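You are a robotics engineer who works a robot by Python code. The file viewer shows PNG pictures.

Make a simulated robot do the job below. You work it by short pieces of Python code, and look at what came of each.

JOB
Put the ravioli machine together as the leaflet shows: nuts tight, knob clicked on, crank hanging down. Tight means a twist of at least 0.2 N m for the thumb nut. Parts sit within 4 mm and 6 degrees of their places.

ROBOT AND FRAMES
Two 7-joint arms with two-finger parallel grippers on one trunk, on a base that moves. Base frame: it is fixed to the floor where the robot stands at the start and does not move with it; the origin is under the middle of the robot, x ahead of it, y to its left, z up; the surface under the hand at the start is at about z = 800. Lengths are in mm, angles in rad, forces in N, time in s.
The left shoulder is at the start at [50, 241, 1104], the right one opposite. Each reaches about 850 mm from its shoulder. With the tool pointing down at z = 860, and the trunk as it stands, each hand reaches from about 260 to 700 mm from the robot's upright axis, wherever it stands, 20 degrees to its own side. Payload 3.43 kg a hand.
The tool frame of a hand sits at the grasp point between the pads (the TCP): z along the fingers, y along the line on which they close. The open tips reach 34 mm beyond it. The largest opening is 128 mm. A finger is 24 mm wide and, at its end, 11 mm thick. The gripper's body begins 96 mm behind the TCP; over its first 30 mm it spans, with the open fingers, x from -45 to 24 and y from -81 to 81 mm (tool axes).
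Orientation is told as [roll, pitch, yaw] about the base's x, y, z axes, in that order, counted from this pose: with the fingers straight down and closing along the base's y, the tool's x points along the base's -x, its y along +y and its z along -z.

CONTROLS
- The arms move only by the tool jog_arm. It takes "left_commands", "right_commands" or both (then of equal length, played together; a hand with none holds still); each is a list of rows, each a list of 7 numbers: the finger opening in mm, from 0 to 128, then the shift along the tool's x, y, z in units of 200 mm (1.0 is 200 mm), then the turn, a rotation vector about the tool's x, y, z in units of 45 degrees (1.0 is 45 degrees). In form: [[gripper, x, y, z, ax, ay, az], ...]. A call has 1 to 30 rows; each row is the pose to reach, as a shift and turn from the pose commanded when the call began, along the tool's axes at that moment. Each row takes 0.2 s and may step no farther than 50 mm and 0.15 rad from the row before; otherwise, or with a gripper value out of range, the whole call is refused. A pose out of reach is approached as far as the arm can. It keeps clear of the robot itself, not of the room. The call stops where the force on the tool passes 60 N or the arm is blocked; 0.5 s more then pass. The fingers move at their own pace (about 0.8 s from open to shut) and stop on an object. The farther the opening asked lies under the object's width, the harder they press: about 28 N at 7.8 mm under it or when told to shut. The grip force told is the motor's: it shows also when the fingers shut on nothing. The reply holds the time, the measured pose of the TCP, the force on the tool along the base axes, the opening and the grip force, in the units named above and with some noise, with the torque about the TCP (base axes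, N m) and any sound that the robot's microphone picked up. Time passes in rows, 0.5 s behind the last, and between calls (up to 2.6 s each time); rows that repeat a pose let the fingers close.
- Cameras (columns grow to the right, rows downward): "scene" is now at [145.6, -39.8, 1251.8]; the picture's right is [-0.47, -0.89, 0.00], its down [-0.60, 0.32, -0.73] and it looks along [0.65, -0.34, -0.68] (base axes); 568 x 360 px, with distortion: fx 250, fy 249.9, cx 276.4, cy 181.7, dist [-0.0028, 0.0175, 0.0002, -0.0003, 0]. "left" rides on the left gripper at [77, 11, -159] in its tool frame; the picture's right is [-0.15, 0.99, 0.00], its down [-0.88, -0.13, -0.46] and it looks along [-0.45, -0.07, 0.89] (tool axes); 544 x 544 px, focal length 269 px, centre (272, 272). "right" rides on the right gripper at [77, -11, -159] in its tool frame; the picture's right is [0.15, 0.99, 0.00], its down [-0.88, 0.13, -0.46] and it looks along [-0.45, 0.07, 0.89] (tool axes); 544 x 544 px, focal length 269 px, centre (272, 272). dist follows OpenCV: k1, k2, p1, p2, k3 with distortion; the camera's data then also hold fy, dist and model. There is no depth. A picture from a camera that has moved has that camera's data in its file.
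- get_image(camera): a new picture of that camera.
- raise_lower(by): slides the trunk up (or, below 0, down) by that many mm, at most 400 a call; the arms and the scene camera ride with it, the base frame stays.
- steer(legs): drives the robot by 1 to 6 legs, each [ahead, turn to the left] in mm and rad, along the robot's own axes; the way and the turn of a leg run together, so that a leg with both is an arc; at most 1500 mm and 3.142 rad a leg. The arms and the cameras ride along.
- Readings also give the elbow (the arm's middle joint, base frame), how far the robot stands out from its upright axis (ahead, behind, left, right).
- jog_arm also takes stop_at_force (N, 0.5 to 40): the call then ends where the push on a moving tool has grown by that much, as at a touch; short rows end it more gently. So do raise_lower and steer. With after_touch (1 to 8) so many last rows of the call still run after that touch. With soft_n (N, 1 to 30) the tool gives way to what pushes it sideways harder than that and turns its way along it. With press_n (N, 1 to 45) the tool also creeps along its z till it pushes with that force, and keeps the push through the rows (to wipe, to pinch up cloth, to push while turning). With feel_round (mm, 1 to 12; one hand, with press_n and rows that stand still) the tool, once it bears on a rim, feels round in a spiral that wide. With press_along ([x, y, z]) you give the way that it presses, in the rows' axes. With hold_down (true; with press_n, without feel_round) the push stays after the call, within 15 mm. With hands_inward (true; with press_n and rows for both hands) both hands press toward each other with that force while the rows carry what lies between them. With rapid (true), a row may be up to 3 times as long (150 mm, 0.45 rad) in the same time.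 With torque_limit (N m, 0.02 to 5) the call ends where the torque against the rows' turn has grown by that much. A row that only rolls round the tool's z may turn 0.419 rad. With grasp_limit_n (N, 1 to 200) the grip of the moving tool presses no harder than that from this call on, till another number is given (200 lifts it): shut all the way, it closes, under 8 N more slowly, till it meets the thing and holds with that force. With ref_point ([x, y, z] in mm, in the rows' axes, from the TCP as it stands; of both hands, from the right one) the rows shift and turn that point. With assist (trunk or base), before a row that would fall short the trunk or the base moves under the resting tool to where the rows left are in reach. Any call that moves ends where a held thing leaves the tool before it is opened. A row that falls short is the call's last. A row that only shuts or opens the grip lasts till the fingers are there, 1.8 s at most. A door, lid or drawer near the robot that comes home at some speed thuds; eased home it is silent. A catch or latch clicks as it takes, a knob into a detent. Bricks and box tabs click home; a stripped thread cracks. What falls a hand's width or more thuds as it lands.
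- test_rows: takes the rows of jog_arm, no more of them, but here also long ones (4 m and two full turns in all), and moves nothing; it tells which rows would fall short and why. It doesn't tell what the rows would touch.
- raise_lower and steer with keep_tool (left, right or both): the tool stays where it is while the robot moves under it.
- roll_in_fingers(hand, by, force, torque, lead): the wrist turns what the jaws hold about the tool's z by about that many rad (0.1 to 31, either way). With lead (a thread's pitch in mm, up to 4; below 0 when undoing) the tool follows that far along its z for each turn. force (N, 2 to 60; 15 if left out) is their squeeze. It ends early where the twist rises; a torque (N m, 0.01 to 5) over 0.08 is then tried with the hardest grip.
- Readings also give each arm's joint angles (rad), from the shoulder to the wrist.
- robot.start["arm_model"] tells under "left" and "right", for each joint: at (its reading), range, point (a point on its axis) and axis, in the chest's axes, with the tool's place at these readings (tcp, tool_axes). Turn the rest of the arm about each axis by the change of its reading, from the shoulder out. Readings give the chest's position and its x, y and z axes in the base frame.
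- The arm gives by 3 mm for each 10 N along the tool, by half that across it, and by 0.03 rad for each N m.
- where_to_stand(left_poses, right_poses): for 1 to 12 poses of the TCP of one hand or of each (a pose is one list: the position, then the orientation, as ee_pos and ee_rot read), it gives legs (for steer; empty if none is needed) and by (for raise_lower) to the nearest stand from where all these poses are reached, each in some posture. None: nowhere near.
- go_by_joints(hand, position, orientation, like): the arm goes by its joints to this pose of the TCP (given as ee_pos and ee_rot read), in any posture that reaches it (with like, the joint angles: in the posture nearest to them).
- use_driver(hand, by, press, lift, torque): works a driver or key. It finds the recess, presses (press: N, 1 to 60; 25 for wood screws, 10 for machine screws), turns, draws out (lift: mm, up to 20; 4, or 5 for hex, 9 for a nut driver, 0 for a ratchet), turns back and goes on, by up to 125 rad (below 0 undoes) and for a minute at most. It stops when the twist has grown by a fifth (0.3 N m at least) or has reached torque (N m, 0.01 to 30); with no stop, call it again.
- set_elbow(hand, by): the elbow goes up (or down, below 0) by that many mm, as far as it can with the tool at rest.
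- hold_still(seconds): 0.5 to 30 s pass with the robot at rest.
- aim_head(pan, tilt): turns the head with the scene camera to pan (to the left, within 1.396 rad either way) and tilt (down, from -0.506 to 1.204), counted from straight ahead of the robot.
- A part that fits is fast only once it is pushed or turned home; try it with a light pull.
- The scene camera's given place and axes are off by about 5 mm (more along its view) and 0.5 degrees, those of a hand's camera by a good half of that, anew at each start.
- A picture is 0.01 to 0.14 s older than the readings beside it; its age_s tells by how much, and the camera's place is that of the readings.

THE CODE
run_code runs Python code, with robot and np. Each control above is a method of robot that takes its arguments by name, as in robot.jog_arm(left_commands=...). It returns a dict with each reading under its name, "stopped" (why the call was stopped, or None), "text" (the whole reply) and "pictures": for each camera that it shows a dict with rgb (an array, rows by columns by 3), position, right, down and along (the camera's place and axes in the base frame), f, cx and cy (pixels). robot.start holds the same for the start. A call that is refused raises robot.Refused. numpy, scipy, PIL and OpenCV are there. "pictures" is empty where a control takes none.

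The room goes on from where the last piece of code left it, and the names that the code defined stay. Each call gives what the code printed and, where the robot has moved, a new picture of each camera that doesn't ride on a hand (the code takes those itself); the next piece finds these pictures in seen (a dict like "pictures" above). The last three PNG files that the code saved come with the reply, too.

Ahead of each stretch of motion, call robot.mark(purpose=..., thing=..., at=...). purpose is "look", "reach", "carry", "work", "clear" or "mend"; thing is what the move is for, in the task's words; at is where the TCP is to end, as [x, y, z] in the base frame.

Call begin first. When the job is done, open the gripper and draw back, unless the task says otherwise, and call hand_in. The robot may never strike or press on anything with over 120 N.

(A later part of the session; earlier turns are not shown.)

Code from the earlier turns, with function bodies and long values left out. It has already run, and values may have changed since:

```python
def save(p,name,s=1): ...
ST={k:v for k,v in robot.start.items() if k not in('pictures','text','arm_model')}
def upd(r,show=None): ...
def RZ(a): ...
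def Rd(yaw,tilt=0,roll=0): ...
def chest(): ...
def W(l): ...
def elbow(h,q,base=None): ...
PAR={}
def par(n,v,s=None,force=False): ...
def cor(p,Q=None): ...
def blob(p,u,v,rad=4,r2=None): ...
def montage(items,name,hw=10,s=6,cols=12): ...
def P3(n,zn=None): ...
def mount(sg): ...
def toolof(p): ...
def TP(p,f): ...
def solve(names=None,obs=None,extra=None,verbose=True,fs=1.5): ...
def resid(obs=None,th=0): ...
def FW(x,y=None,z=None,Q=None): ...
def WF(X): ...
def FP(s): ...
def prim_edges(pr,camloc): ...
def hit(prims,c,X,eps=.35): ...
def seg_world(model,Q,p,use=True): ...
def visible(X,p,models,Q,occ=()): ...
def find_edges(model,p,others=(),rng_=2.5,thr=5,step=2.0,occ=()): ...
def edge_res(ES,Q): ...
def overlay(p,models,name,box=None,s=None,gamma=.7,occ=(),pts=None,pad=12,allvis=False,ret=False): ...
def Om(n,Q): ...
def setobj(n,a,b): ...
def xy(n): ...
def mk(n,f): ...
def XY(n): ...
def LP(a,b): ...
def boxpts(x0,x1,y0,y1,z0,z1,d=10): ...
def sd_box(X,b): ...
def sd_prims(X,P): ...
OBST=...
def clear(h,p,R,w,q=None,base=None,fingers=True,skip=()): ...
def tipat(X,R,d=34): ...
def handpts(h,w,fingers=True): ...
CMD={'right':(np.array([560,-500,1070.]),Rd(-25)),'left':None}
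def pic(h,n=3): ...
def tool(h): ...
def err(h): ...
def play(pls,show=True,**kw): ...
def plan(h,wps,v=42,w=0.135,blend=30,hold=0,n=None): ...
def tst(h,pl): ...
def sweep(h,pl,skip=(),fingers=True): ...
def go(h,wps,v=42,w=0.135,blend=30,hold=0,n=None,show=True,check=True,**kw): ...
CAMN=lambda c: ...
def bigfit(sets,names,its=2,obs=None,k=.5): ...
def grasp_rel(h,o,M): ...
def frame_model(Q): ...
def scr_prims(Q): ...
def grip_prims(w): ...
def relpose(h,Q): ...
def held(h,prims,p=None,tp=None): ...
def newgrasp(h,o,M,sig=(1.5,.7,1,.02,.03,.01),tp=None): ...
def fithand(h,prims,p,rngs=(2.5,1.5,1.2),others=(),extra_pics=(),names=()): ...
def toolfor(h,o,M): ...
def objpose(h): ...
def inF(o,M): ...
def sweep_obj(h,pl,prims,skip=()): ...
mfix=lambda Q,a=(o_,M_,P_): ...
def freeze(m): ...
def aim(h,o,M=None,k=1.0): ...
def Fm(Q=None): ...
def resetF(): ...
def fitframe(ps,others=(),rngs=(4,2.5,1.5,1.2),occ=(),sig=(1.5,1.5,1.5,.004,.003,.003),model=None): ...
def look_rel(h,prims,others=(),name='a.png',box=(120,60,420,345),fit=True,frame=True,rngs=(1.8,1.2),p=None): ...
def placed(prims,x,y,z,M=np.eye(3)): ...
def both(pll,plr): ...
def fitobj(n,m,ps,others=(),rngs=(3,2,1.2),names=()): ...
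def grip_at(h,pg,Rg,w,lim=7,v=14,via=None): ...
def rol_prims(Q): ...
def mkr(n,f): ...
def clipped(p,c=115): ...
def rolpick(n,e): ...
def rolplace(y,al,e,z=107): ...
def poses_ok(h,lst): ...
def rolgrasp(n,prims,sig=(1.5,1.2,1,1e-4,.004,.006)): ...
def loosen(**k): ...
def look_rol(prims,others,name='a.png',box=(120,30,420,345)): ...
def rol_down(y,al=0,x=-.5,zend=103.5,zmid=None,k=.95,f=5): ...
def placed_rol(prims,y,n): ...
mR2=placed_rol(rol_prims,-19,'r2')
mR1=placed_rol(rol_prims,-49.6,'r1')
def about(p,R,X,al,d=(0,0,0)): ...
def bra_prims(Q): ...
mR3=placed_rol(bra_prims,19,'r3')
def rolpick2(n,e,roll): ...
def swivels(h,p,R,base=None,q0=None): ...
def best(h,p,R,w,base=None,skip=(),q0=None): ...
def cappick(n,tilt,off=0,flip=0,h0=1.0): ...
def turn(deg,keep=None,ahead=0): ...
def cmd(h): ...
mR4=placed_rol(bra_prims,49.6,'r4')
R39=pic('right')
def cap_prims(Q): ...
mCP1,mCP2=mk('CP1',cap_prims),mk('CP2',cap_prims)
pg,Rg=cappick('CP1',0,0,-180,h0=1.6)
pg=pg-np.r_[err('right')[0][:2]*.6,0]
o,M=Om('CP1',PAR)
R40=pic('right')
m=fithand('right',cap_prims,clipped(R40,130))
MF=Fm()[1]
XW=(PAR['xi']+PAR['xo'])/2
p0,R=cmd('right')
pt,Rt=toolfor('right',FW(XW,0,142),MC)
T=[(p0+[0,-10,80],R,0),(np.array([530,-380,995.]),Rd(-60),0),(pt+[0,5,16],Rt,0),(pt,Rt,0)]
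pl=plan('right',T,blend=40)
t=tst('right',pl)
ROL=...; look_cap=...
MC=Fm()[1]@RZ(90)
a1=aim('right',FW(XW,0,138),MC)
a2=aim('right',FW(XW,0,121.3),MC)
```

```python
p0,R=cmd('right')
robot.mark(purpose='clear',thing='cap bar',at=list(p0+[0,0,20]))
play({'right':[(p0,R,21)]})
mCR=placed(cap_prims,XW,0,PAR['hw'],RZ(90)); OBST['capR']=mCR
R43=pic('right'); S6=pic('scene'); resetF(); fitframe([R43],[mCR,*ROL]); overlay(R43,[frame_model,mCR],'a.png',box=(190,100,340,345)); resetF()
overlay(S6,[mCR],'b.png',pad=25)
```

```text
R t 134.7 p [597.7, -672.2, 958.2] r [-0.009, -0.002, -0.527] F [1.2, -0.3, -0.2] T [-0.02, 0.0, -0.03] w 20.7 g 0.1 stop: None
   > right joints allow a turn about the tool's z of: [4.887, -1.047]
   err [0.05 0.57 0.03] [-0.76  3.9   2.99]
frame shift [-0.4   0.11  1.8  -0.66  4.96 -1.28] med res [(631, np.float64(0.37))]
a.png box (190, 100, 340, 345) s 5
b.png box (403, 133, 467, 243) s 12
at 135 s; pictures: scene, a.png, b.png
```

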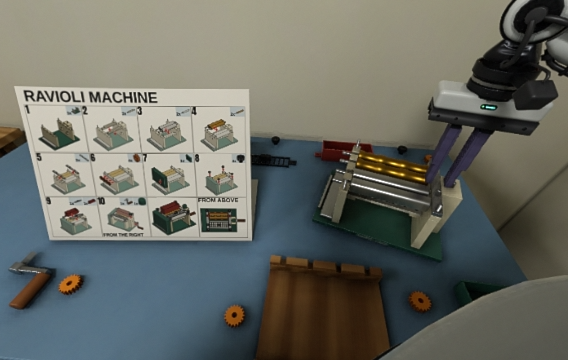

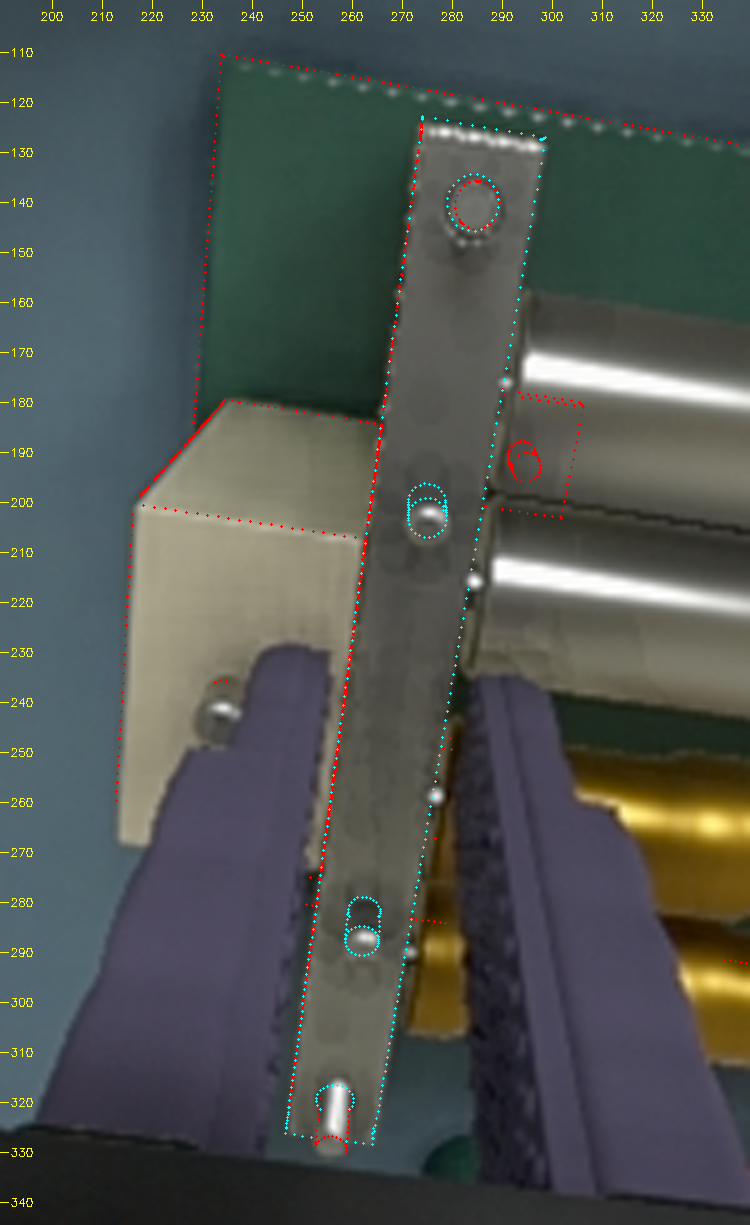

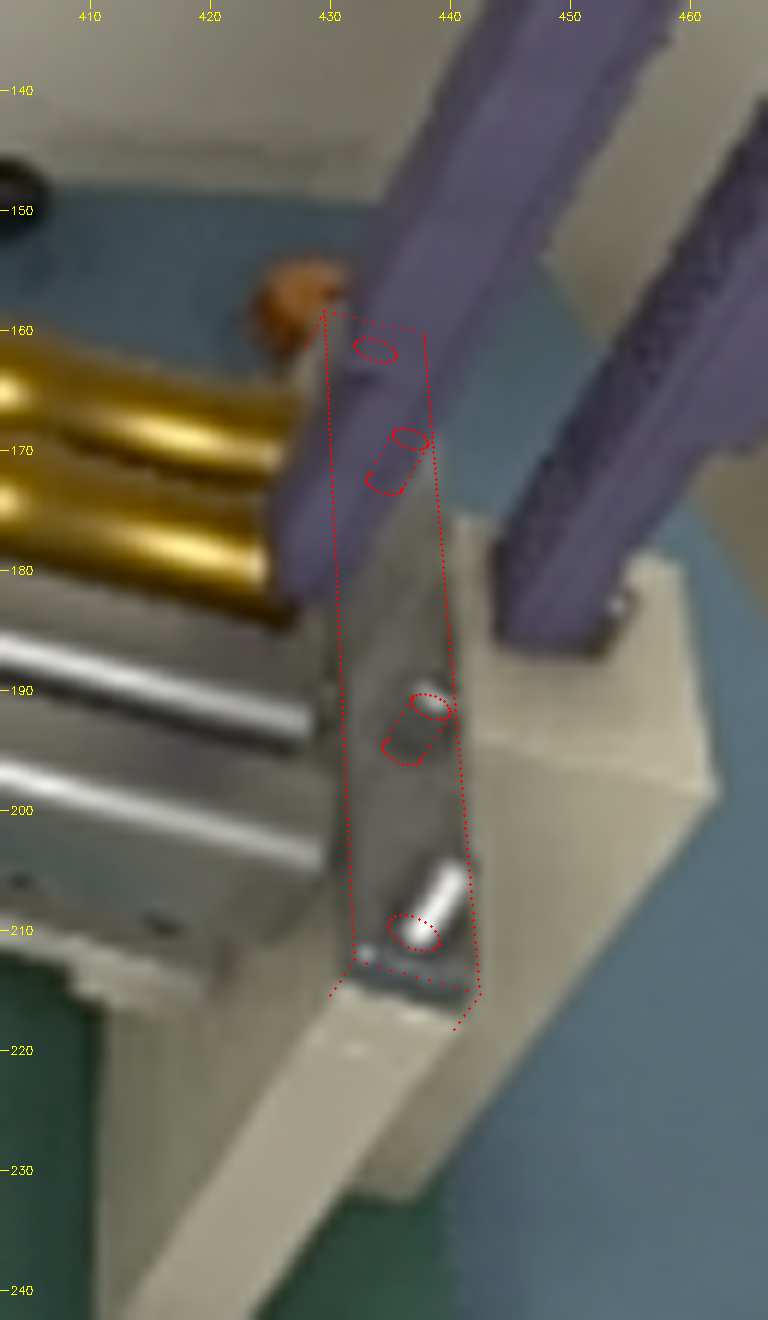

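```python
resetF(); p0,R=cmd('right')
pg,Rg=cappick('CP2',-42,-4,-180,h0=1.0); print(pg,Rg[:,2])
for H in(40,45,50):
    for q in swivels('right',pg,Rg,(135,-329,H)): print(H,q,elbow('right',q,(135,-329,H)),{k:v for k,v in clear('right',pg,Rg,30,q,(135,-329,H),fingers=False).items() if v<70})
W1=np.array([885,-330,925.])
T=[(p0+[0,0,28],R,24),(np.array([640,-560,1000.]),Rd(-55,0),30),(np.array([800,-430,985.]),Rd(-105,-35),30),(W1,Rg,30)]
pl=plan('right',T,blend=25); print(len(pl),sweep('right',pl),tst('right',pl))
```

```text
[ 949.15 -184.45  834.3 ] [ 0.27  0.61 -0.74]
40 [ 1.22  0.75 -1.11  0.73 -1.46  0.91 -0.69] [ 630.29 -487.6  1030.15] {'leaflet': 33.1, 'lstand': 58.7, 'frame': 45.8, 'wall': 39.0, 'r2': 68.4, 'r1': 61.5}
40 [ 1.5   0.77 -1.85  0.73 -0.83  0.72 -0.81] [ 638.22 -485.32 1081.19] {'leaflet': 26.6, 'lstand': 58.7, 'wall': 39.0}
40 [ 1.47  0.78 -1.78  0.73 -0.9   0.74 -0.79] [ 637.78 -486.92 1075.98] {'leaflet': 27.7, 'lstand': 58.7, 'wall': 39.0}
40 [ 1.66  0.7  -2.32  0.73 -0.33  0.65 -0.99] [ 638.64 -468.75 1110.88] {'leaflet': 18.0, 'lstand': 58.7, 'wall': 39.0}
40 [ 1.14  0.71 -0.87  0.73 -1.65  0.99 -0.69] [ 625.87 -481.64 1013.61] {'leaflet': 32.7, 'lstand': 58.7, 'frame': 29.6, 'wall': 39.0, 'r2': 56.8, 'r1': 47.4}
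40 [ 1.22  0.75 -1.09  0.73 -1.47  0.92 -0.69] [ 630.01 -487.27 1028.99] {'leaflet': 33.1, 'lstand': 58.7, 'frame': 44.7, 'wall': 39.0, 'r2': 67.5, 'r1': 60.4}
40 [ 1.48  0.77 -1.79  0.73 -0.89  0.74 -0.79] [ 637.88 -486.58 1077.05] {'leaflet': 27.5, 'lstand': 58.7, 'wall': 39.0}
45 [ 1.17  0.94 -1.13  0.89 -1.42  0.87 -0.62] [ 641.24 -503.38 1033.91] {'leaflet': 40.3, 'lstand': 58.7, 'frame': 51.5, 'wall': 39.0, 'r2': 65.8, 'r1': 62.9}
45 [ 1.56  0.95 -1.94  0.89 -0.82  0.66 -0.77] [ 649.71 -496.61 1093.21] {'leaflet': 31.8, 'lstand': 58.7, 'wall': 39.0}
45 [ 1.53  0.96 -1.88  0.89 -0.87  0.67 -0.75] [ 649.37 -498.2  1088.91] {'leaflet': 32.7, 'lstand': 58.7, 'wall': 39.0}
45 [ 1.71  0.89 -2.31  0.89 -0.45  0.59 -0.93] [ 650.61 -482.28 1119.28] {'leaflet': 25.2, 'lstand': 58.7, 'wall': 39.0}
45 [ 1.05  0.89 -0.85  0.89 -1.61  0.96 -0.62] [ 635.95 -497.58 1011.67] {'leaflet': 40.5, 'lstand': 58.7, 'frame': 28.4, 'wall': 39.0, 'r2': 47.0, 'r1': 41.4, 'r3': 63.7}
45 [ 1.18  0.95 -1.16  0.89 -1.4   0.86 -0.63] [ 641.7  -503.74 1036.15] {'leaflet': 40.1, 'lstand': 58.7, 'frame': 53.8, 'wall': 39.0, 'r2': 67.9, 'r1': 65.1}
45 [ 1.52  0.96 -1.86  0.89 -0.89  0.68 -0.74] [ 649.23 -498.78 1087.23] {'leaflet': 33.0, 'lstand': 58.7, 'wall': 39.0}
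50 [ 1.12  1.12 -1.16  1.01 -1.35  0.82 -0.59] [ 649.42 -512.7  1043.8 ] {'leaflet': 43.7, 'lstand': 58.7, 'frame': 63.7, 'wall': 39.0}
50 [ 1.62  1.12 -2.01  1.01 -0.83  0.62 -0.75] [ 657.29 -502.62 1101.46] {'leaflet': 34.9, 'lstand': 58.7, 'wall': 39.0}
50 [ 1.61  1.12 -2.01  1.01 -0.84  0.62 -0.74] [ 657.24 -502.9  1100.89] {'leaflet': 35.1, 'lstand': 58.7, 'wall': 39.0}
50 [ 1.79  1.06 -2.35  1.01 -0.53  0.56 -0.89] [ 658.61 -489.94 1124.91] {'leaflet': 29.7, 'lstand': 58.7, 'wall': 39.0}
50 [ 0.94  1.07 -0.83  1.01 -1.53  0.91 -0.57] [ 644.18 -508.81 1018.72] {'leaflet': 45.0, 'lstand': 58.7, 'frame': 38.2, 'wall': 39.0, 'r2': 49.6, 'r1': 47.6, 'r3': 62.3}
50 [ 1.15  1.13 -1.22  1.01 -1.32  0.8  -0.6 ] [ 650.2  -512.86 1048.1 ] {'leaflet': 43.3, 'lstand': 58.7, 'frame': 67.7, 'wall': 39.0}
50 [ 1.59  1.12 -1.96  1.01 -0.87  0.63 -0.73] [ 656.99 -504.04 1098.04] {'leaflet': 35.6, 'lstand': 58.7, 'wall': 39.0}
17 {'leaflet': 64.9, 'lstand': 93.0, 'frame': 1.3, 'wall': 64.5, 'table': 90.7, 'r2': 15.1, 'r1': 32.7, 'r3': 15.3, 'r4': 32.9, 'capR': 15.5} every row is in reach
at 135 s; pictures: scene
```

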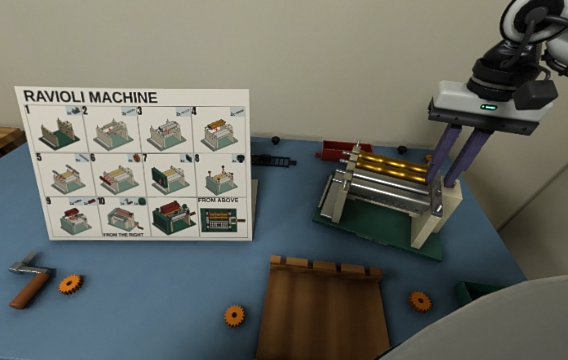

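```python
T[0]=(p0+[0,0,28],R,21)
robot.mark(purpose='reach',thing='second cap bar',at=list(pg))
go('right',T,blend=20)
print(ST['right_joint angles'],ST['right_elbow'])
R44=pic('right'); overlay(R44,[mCP2],'a.png',box=(0,0,544,345),s=2)
```

```text
R t 138.6 p [884.2, -330.4, 925.4] r [-0.006, 0.737, -1.995] F [-0.5, 1.2, -0.2] T [0.03, -0.03, -0.04] w 29.7 g 0.1 stop: None
   > right joints allow a turn about the tool's z of: [4.014, -2.269]
   err [-0.69  2.34  1.01] [ 5.05  3.68 -0.57]
[1.695, 0.71, -1.862, 0.974, -0.885, 0.859, -0.761] [562.8, -627.3, 1132.3]
a.png box (0, 0, 544, 345) s 2
at 139 s; pictures: scene, a.png
```

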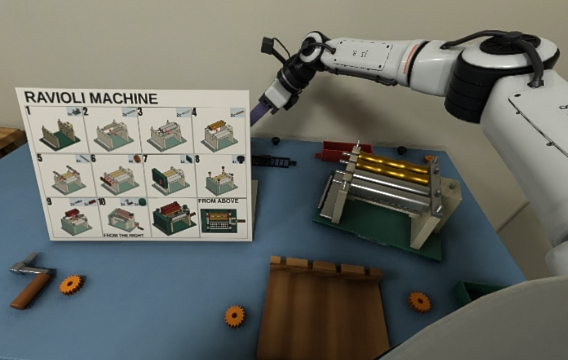

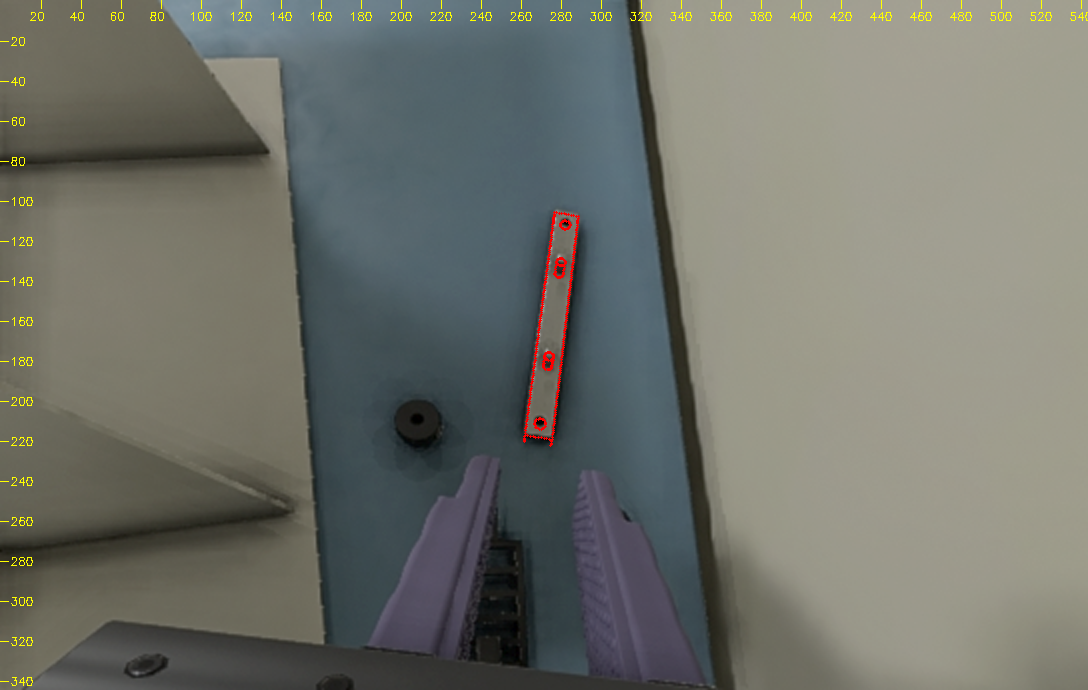

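```python
fitobj('CP2',mCP2,[clipped(R44,130)],rngs=(3,2,1.2))
turn(25,keep='right')
print(ST['right_joint angles'],ST['right_elbow'])
pg,Rg=cappick('CP2',-42,-4,-180,h0=1.0)
T=[(pg+[-12,-27,45],Rg,30),(pg+[-3,-7,22],Rg,30)]
pl=plan('right',T+[(pg,Rg,30)],blend=25); print(len(pl),sweep('right',pl),tst('right',pl))
```

```text
cost 8.3 n 174
CP2_x=957.0±0.1; CP2_y=-166.5±0.2; CP2_yaw=1.1460±0.0017
R t 142.3 p [883.8, -329.6, 926.6] r [0.001, 0.735, -1.985] F [-0.4, 0.1, -0.5] T [-0.01, 0.01, 0.01] w 29.7 g 0.1 stop: stopped in leg 1: the robot was blocked (the scanner: something stands in the base's way); the commanded pose is now the measured one
   > stops so far: 1
   > stopped in leg 1: the robot was blocked (the scanner: something stands in the base's way); the commanded pose is now the measured one
base [ 135.3 -328.7 1104.9] 27.5
[1.782, 0.942, -1.951, 1.166, -0.925, 0.808, -0.698] [574.1, -643.1, 1140.2]
7 {'leaflet': -6.9, 'lstand': 54.4, 'frame': 81.9, 'wall': 39.2, 'table': 0.0, 'r2': 104.8, 'r1': 100.4, 'r3': 115.9, 'r4': 128.6, 'capR': 155.2} right hand would fall short: row 5, 6, 7 (row 5: the arm is stretched; short by 5.0 mm and 0.0 rad; no clear posture reaches the last pose from here; it does with the base 100.0 mm ahead and 0.0 to the left; it does with the tool turned by [0.227, -0.401, -0.244] rad about the base axes; with assist the robot looks for a place from which the rows are in reach)
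at 142 s; pictures: scene
```

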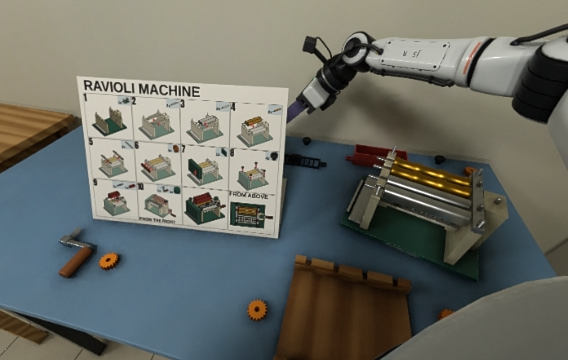

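```python
def stand_of(r):
    legs=r.get('legs'); 
    if legs is None: return None
    cp_,cR=chest(); x,y,h=cp_[0],cp_[1],np.arctan2(cR[1,0],cR[0,0])
    for d,a in legs:
        if abs(a)<1e-6: x+=d*np.cos(h);y+=d*np.sin(h)
        else: x+=d/a*(np.sin(h+a)-np.sin(h)); y-=d/a*(np.cos(h+a)-np.cos(h)); h+=a
    return round(x),round(y),round(np.degrees(h),1),'edge',round(403-x*.968+y*.252),'t',round(x*.252+y*.968),'by',r.get('by')
for tilt,off in[(-42,-4),(-50,-4),(-35,-4),(-25,-4),(0,0),(-42,-30)]:
    print(tilt,off,stand_of(robot.where_to_stand(right_poses=W([cappick('CP2',tilt,off,-180)]))))
for P_ in [(850,-560),(900,-560),(880,-450),(900,-400),(944,-400),(942,-310),(859,-221),(848,-769),(802,-835),(900,-100),(950,0)]:
    print(P_,stand_of(robot.where_to_stand(right_poses=W([((*P_,845),Rd(-90))]))))
print(ST['stands out'])
L5=pic('left'); save(L5,'a.png',2)
```

```text
-42 -4 (167, -228, np.float64(57.4), 'edge', 184, 't', -178, 'by', -100.0)
-50 -4 (167, -228, np.float64(57.4), 'edge', 184, 't', -178, 'by', -100.0)
-35 -4 (167, -228, np.float64(57.4), 'edge', 184, 't', -178, 'by', -100.0)
-25 -4 (167, -228, np.float64(57.4), 'edge', 184, 't', -178, 'by', -100.0)
0 0 (199, -126, np.float64(87.5), 'edge', 178, 't', -72, 'by', -100.0)
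-42 -30 (167, -228, np.float64(57.4), 'edge', 184, 't', -178, 'by', -100.0)
(850, -560) (135, -329, np.float64(57.5), 'edge', 189, 't', -284, 'by', -100.0)
(900, -560) (135, -329, np.float64(57.5), 'edge', 189, 't', -284, 'by', -100.0)
(880, -450) (167, -228, np.float64(57.4), 'edge', 184, 't', -178, 'by', -100.0)
(900, -400) (167, -228, np.float64(57.4), 'edge', 184, 't', -178, 'by', -100.0)
(944, -400) (167, -228, np.float64(57.4), 'edge', 184, 't', -178, 'by', -100.0)
(942, -310) (167, -228, np.float64(57.4), 'edge', 184, 't', -178, 'by', -100.0)
(859, -221) (167, -228, np.float64(57.4), 'edge', 184, 't', -178, 'by', -100.0)
(848, -769) (103, -430, np.float64(57.4), 'edge', 195, 't', -390, 'by', -100.0)
(802, -835) (103, -430, np.float64(57.4), 'edge', 195, 't', -390, 'by', -100.0)
(900, -100) (197, 41, np.float64(57.5), 'edge', 223, 't', 89, 'by', 0.0)
(950, 0) (229, 142, np.float64(57.4), 'edge', 217, 't', 195, 'by', 0.0)
[705.0, 280.0, 609.0, 547.0]
at 142 s; pictures: scene, a.png
```

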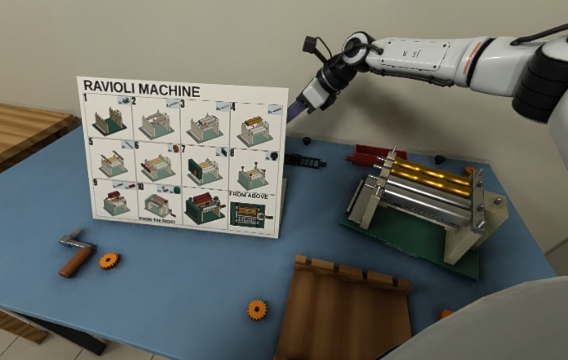

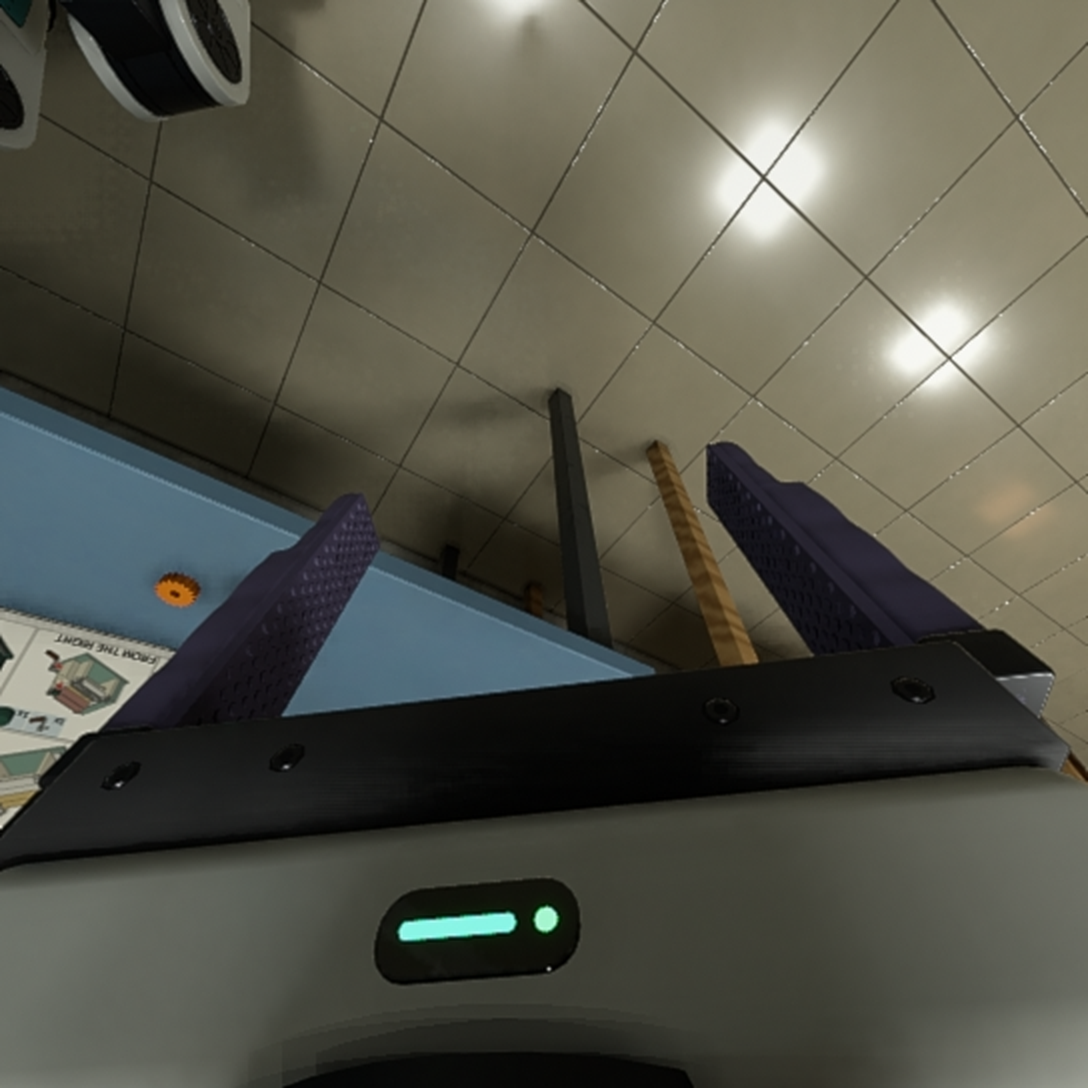

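```python
for dz in(-60,-100):
  for H in(42,50):
    B=(135,-329,H,1104+dz)
    for q in swivels('right',pg,Rg,B)[:5]: print(dz,H,q,elbow('right',q,B),{k:v for k,v in clear('right',pg,Rg,30,q,B,fingers=False).items() if v<50})
```

```text
-60 42 [ 1.3   0.86 -1.1   0.86 -1.51  1.   -0.57] [ 639.13 -499.55  993.85] {'leaflet': 43.8, 'frame': 12.0, 'wall': 39.2, 'r2': 29.3, 'r1': 23.9, 'r3': 47.7}
-60 42 [ 1.66  0.87 -1.92  0.86 -0.9   0.77 -0.68] [ 642.98 -499.38 1056.53] {'leaflet': 35.0, 'wall': 39.2}
-60 42 [ 1.62  0.88 -1.84  0.86 -0.97  0.79 -0.66] [ 643.04 -501.   1050.22] {'leaflet': 36.5, 'wall': 39.2}
-60 42 [ 1.86  0.78 -2.43  0.86 -0.39  0.67 -0.88] [ 640.09 -479.86 1094.19] {'leaflet': 22.6, 'wall': 39.2}
-60 42 [ 1.2   0.81 -0.86  0.86 -1.68  1.08 -0.57] [ 635.93 -492.    974.83] {'leaflet': 43.8, 'frame': -6.6, 'wall': 39.2, 'r2': 16.6, 'r1': 7.8, 'r3': 39.5}
-60 50 [ 1.23  1.15 -1.13  1.06 -1.42  0.94 -0.5 ] [ 651.6  -516.54 1003.16] {'frame': 23.2, 'wall': 39.2, 'r2': 32.3, 'r1': 33.2, 'r3': 43.8}
-60 50 [ 1.78  1.14 -2.04  1.06 -0.95  0.72 -0.62] [ 654.62 -512.3  1064.81] {'leaflet': 40.7, 'wall': 39.2}
-60 50 [ 1.77  1.14 -2.03  1.06 -0.95  0.72 -0.62] [ 654.62 -512.43 1064.37] {'leaflet': 40.8, 'wall': 39.2}
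-60 50 [ 2.    1.06 -2.45  1.06 -0.62  0.63 -0.77] [ 653.53 -498.28 1096.57] {'leaflet': 31.9, 'wall': 39.2}
-60 50 [ 1.05  1.09 -0.81  1.06 -1.59  1.03 -0.49] [ 648.58 -510.26  978.25] {'frame': -0.7, 'wall': 39.2, 'r2': 9.9, 'r1': 8.7, 'r3': 26.6, 'r4': 47.6}
-100 42 [ 1.37  0.86 -1.09  0.86 -1.53  1.07 -0.53] [ 641.37 -498.8   969.67] {'leaflet': 48.1, 'frame': -13.2, 'wall': 39.2, 'r2': 7.7, 'r1': 1.4, 'r3': 29.6}
-100 42 [ 1.75  0.88 -1.93  0.86 -0.93  0.84 -0.63] [ 641.53 -501.92 1034.3 ] {'leaflet': 38.8, 'frame': 45.7, 'wall': 39.2}
-100 42 [ 1.71  0.88 -1.85  0.86 -1.    0.86 -0.61] [ 641.99 -503.39 1027.57] {'leaflet': 40.4, 'frame': 40.0, 'wall': 39.2}
-100 42 [ 1.95  0.77 -2.47  0.86 -0.41  0.73 -0.83] [ 635.82 -482.19 1075.35] {'leaflet': 24.8, 'wall': 39.2}
-100 42 [ 1.27  0.82 -0.85  0.86 -1.7   1.15 -0.53] [ 639.26 -490.21  950.96] {'leaflet': 48.1, 'frame': -30.3, 'wall': 39.2, 'r2': -1.0, 'r1': -11.1, 'r3': 25.2, 'r4': 49.8}
-100 50 [ 1.3   1.15 -1.12  1.06 -1.46  1.03 -0.46] [ 653.23 -515.43  974.86] {'frame': -5.6, 'wall': 39.2, 'r2': 4.8, 'r1': 5.0, 'r3': 19.6, 'r4': 40.2}
-100 50 [ 1.87  1.15 -2.04  1.06 -1.    0.81 -0.56] [ 652.64 -515.86 1037.75] {'leaflet': 45.4, 'frame': 47.9, 'wall': 39.2}
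-100 50 [ 1.86  1.15 -2.03  1.06 -1.01  0.81 -0.56] [ 652.67 -516.05 1037.09] {'leaflet': 45.6, 'frame': 47.4, 'wall': 39.2}
-100 50 [ 2.08  1.07 -2.44  1.06 -0.71  0.71 -0.68] [ 649.86 -504.92 1068.96] {'leaflet': 36.5, 'wall': 39.2}
-100 50 [ 1.13  1.1  -0.79  1.06 -1.62  1.13 -0.46] [ 651.65 -507.26  950.4 ] {'frame': -27.0, 'wall': 39.2, 'r2': -14.1, 'r1': -15.7, 'r3': 7.3, 'r4': 32.1}
at 142 s; pictures: none, as the robot has not moved
```

```python
r=upd(robot.raise_lower(by=-60,keep_tool='right'),'right'); CMD['right']=CMD['left']=None
print(ST['chest position'],ST['right_elbow'],ST['right_joint angles'])
if not r['stopped']:
    turn(18,keep='right'); print(ST['right_joint angles'],ST['right_elbow'])
pl=plan('right',T+[(pg,Rg,30)],blend=25); print(len(pl),sweep('right',pl),tst('right',pl))
```

```text
R t 143.8 p [884.0, -330.0, 925.9] r [0.002, 0.735, -1.985] F [0.7, -0.5, -0.1] T [0.0, 0.02, 0.0] w 29.7 g 0.0 stop: None
   > stops so far: 1
[134.7, -330.4, 1046.7] [568.4, -644.6, 1105.1] [1.901, 0.93, -1.951, 1.147, -0.935, 0.922, -0.642]
R t 147.4 p [883.6, -333.3, 925.4] r [0.001, 0.735, -1.985] F [0.1, -0.8, -1.2] T [0.01, -0.01, -0.02] w 29.7 g 0.0 stop: None
   > stops so far: 1
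base [ 135.2 -328.1 1041.4] 45.3
[2.107, 1.522, -1.95, 1.454, -1.236, 1.068, -0.499] [582.7, -657.8, 1052.3]
7 {'leaflet': 38.0, 'lstand': 57.9, 'frame': 69.1, 'wall': 39.2, 'table': 0.0, 'r2': 83.3, 'r1': 81.9, 'r3': 88.1, 'r4': 98.0, 'capR': 74.0} every row is in reach
at 147 s; pictures: scene
```

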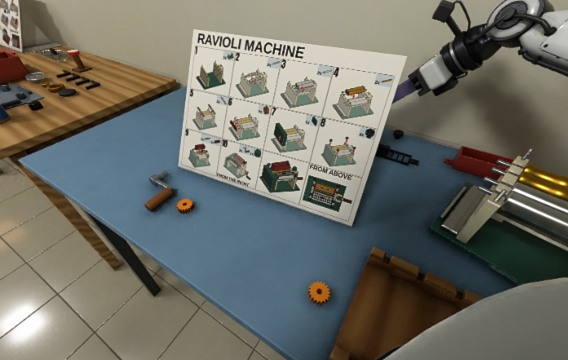

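```python
go('right',T,v=30,blend=25)
print(ST['right_joint angles'],ST['right_elbow'],clear('right',*cmd('right'),30,np.array(ST['right_joint angles'])))
R45=pic('right'); fitobj('CP2',mCP2,[clipped(R45,130)],rngs=(3,2,1.2)); overlay(R45,[mCP2],'a.png',box=(150,40,400,345))
```

```text
R t 149.3 p [946.1, -190.5, 857.3] r [-0.001, 0.731, -1.992] F [0.1, -0.3, -0.5] T [0.0, -0.01, 0.02] w 29.7 g 0.1 stop: None
   > right joints allow a turn about the tool's z of: [3.84, -2.443]
   > stops so far: 1
   err [ 1.83 -0.07  1.66] [-2.41  1.97  1.08]
[1.735, 1.021, -1.916, 0.979, -0.988, 0.806, -0.609] [646.2, -517.4, 1064.4] {'leaflet': 39.4, 'lstand': 58.0, 'frame': 76.1, 'wall': 40.3, 'table': 22.0, 'r2': 92.3, 'r1': 90.2, 'r3': 98.9, 'r4': 109.2, 'capR': 134.7}
cost 9.6 n 198
CP2_x=958.5±0.1; CP2_y=-167.2±0.2; CP2_yaw=1.1447±0.0013
a.png box (150, 40, 400, 345) s 4
at 149 s; pictures: scene, a.png
```

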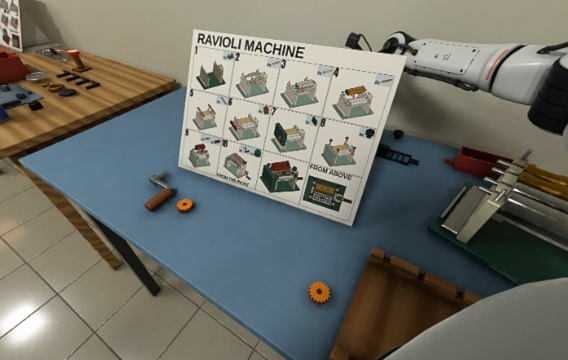

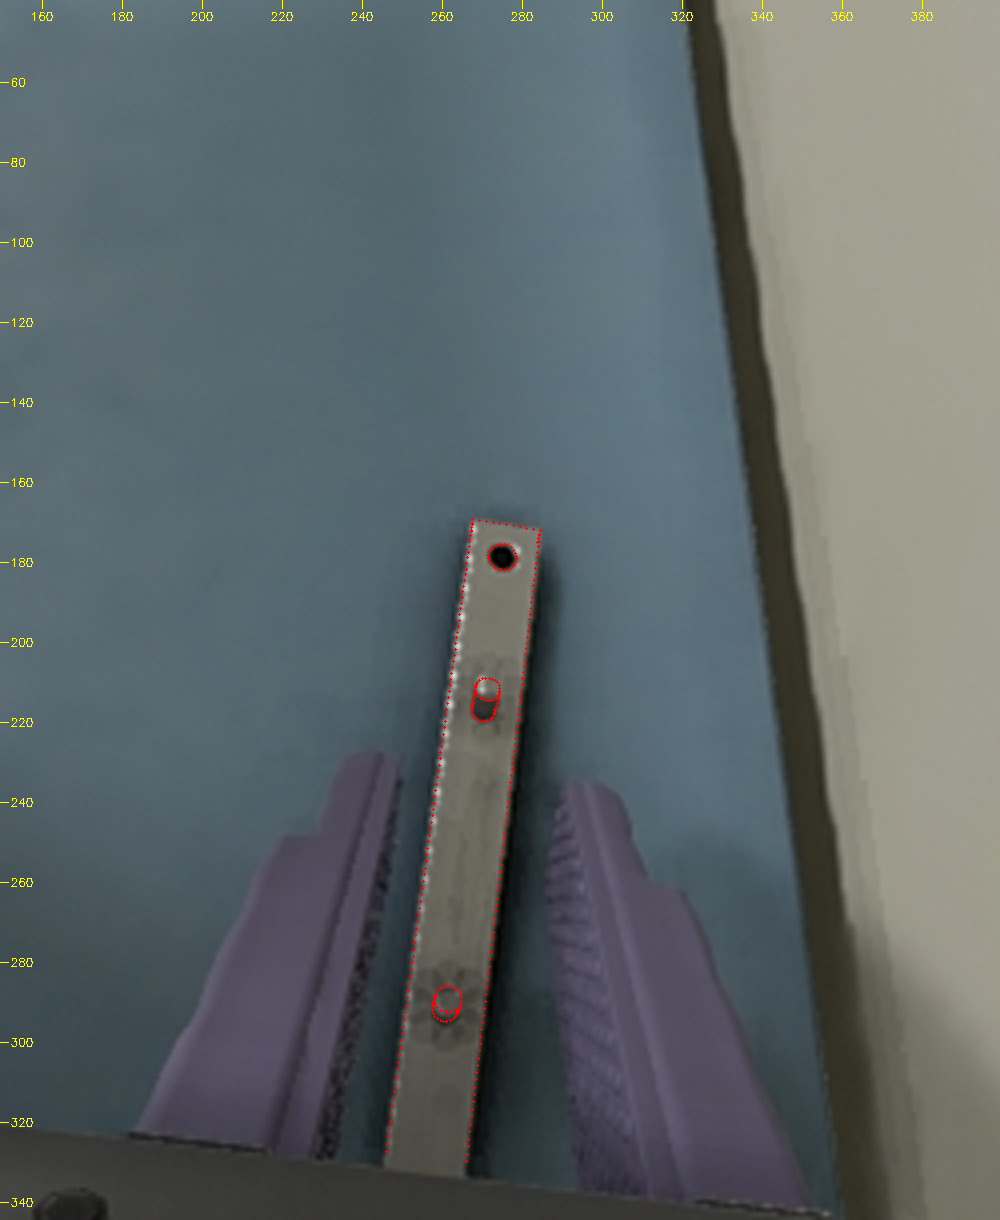

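```python
pg,Rg=cappick('CP2',-42,0,-180,h0=0.3); pg=pg-np.r_[err('right')[0][:2]*.9,0]
grip_at('right',pg,Rg,30,lim=7.5,v=10)
o,M=Om('CP2',PAR); newgrasp('right',o,M,sig=(1.5,1.5,1,.005,.004,.01)); R46=pic('right'); m=fithand('right',cap_prims,clipped(R46,130)); overlay(R46,[m],'a.png',pad=30); print(relpose('right',PAR))
```

```text
R t 152.3 p [950.9, -180.9, 833.8] r [-0.001, 0.73, -2.0] F [0.1, 0.3, 0.0] T [-0.01, -0.01, 0.01] w 15.9 g 7.8 stop: None
   > right joints allow a turn about the tool's z of: [3.84, -2.443]
   > stops so far: 1
   err [ 1.92  0.55 -0.2 ] [-0.01  0.54 -4.69]
cost 3.4 n 137
H_x=0.1±0.2; H_y=0.1±0.1; H_z=-0.5±0.9; H_r0=-0.0012±0.0046; H_r1=0.0002±0.0039; H_r2=0.0043±0.0044
a.png box (227, 133, 317, 360) s 6
(array([-12.48,   0.06,  33.13]), array([[ 0.74,  0.  ,  0.67],
       [-0.  , -1.  ,  0.  ],
       [ 0.67, -0.  , -0.74]]))
at 152 s; pictures: scene, a.png
```

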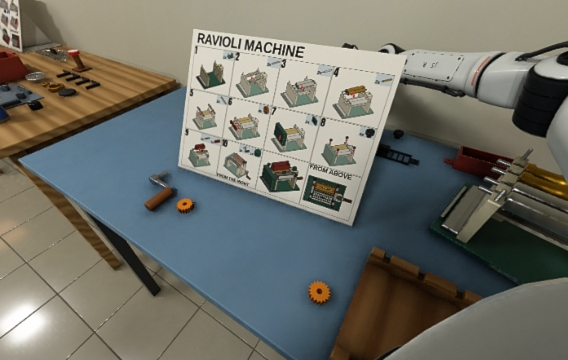

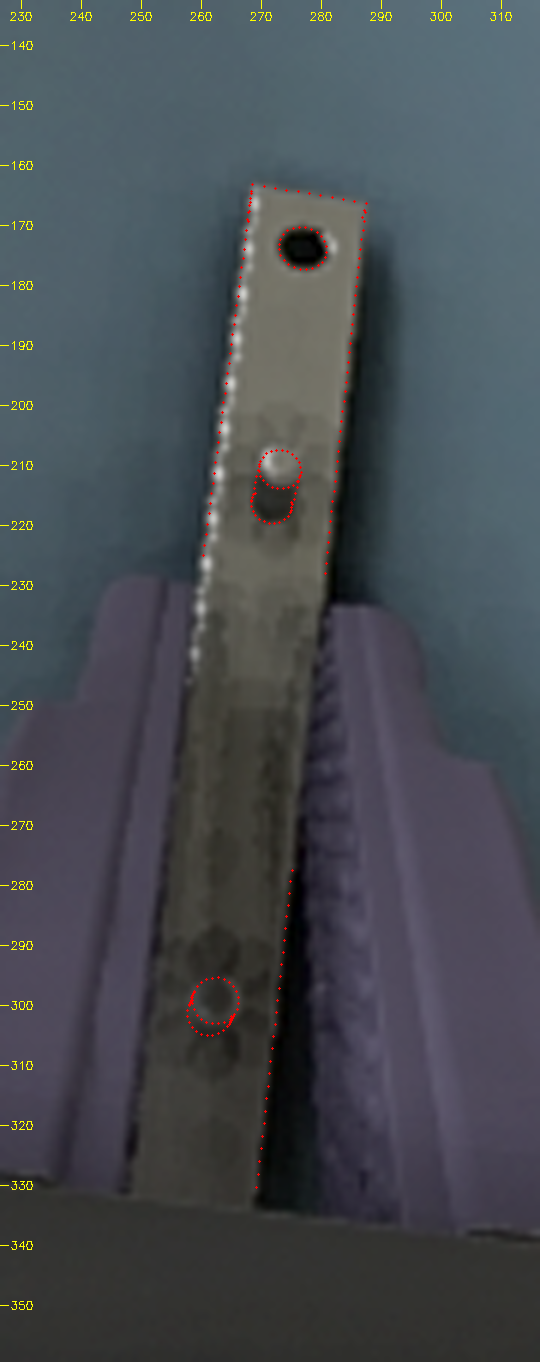

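```python
p0,R=cmd('right')
T=[(p0+[-3,-8,40],R,0),(np.array([890,-320,935.]),R,0),(np.array([850,-375,975.]),RZ(-15)@R,0)]
pl=plan('right',T,v=32,blend=25); t=tst('right',pl); print(len(pl),sweep('right',pl),sweep_obj('right',pl,cap_prims),t)
robot.mark(purpose='carry',thing='second cap bar',at=[662,-522,950])
go('right',T,v=32,blend=25,grasp_limit_n=18)
print(ST['right_joint angles'],ST['right_elbow'])
loosen(H_r1=.05); R47=pic('right'); m=fithand('right',cap_prims,clipped(R47,140)); overlay(R47,[m],'a.png',box=(100,40,450,345))
```

```text
11 {'leaflet': 35.4, 'lstand': 57.9, 'frame': 43.9, 'wall': 38.8, 'table': 6.8, 'r2': 63.1, 'r1': 61.5, 'r3': 71.4, 'r4': 84.5, 'capR': 49.6} {'leaflet': 143.7, 'lstand': 116.4, 'frame': 146.6, 'wall': 71.9, 'table': 7.1, 'r2': 147.6, 'r1': 163.5, 'r3': 134.9, 'r4': 129.9, 'capR': 305.8} every row is in reach
R t 154.9 p [850.8, -376.3, 974.4] r [0.007, 0.732, -2.254] F [-0.7, 0.2, -1.8] T [-0.01, 0.01, 0.0] w 15.4 g 17.5 stop: None
   > right joints allow a turn about the tool's z of: [2.967, -2.967]
   > stops so far: 1
   err [ 0.16  0.61 -1.86] [-5.25 -2.03  0.07]
[2.185, 1.688, -1.773, 1.738, -1.548, 1.255, -0.037] [555.7, -691.9, 1029.9]
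cost 3.8 n 131
H_x=-0.4±0.9; H_y=-0.0±0.2; H_z=-0.4±0.9; H_r0=-0.0013±0.0046; H_r1=0.0074±0.0227; H_r2=0.0051±0.0049
a.png box (100, 40, 450, 345) s 4
at 155 s; pictures: scene, a.png
```

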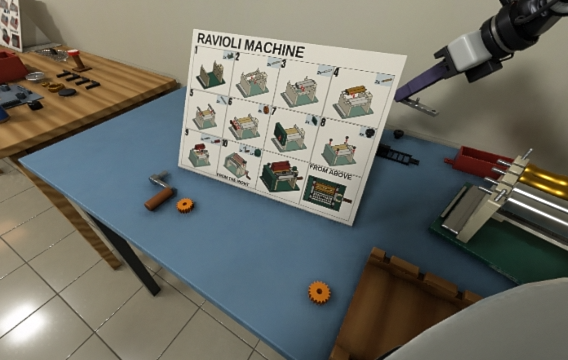

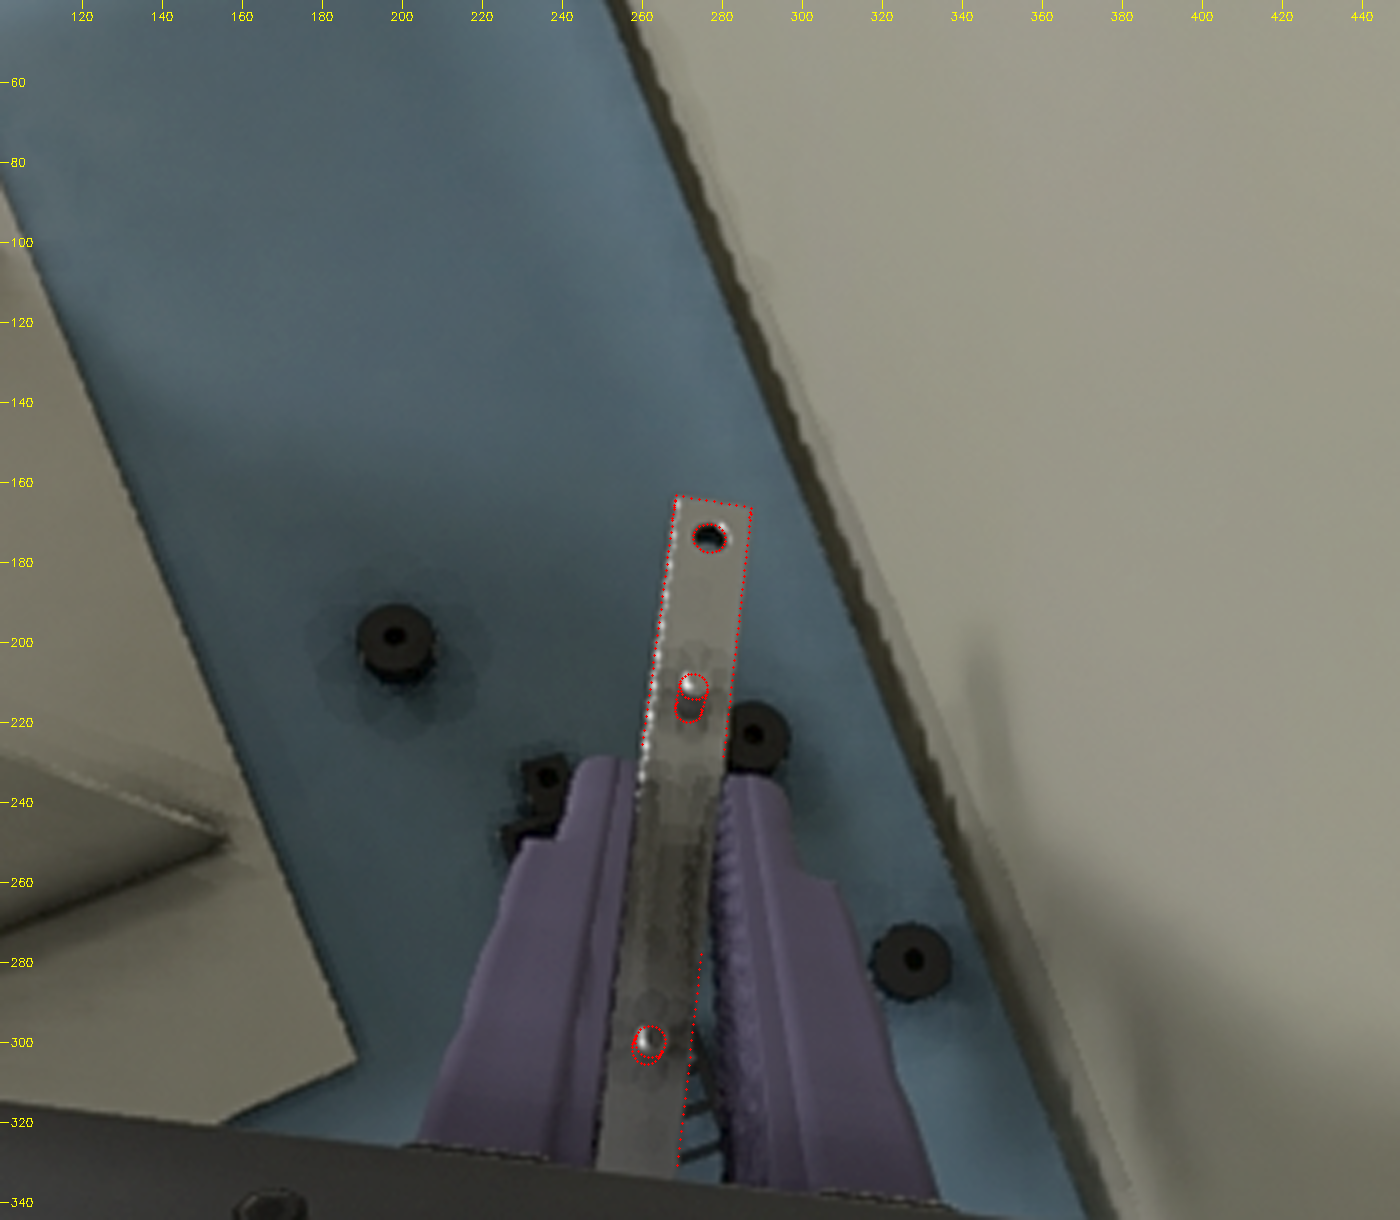

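```python
Sx=pic('scene'); save(Sx,'a.png',2)
```

```text
at 155 s; pictures: a.png
```

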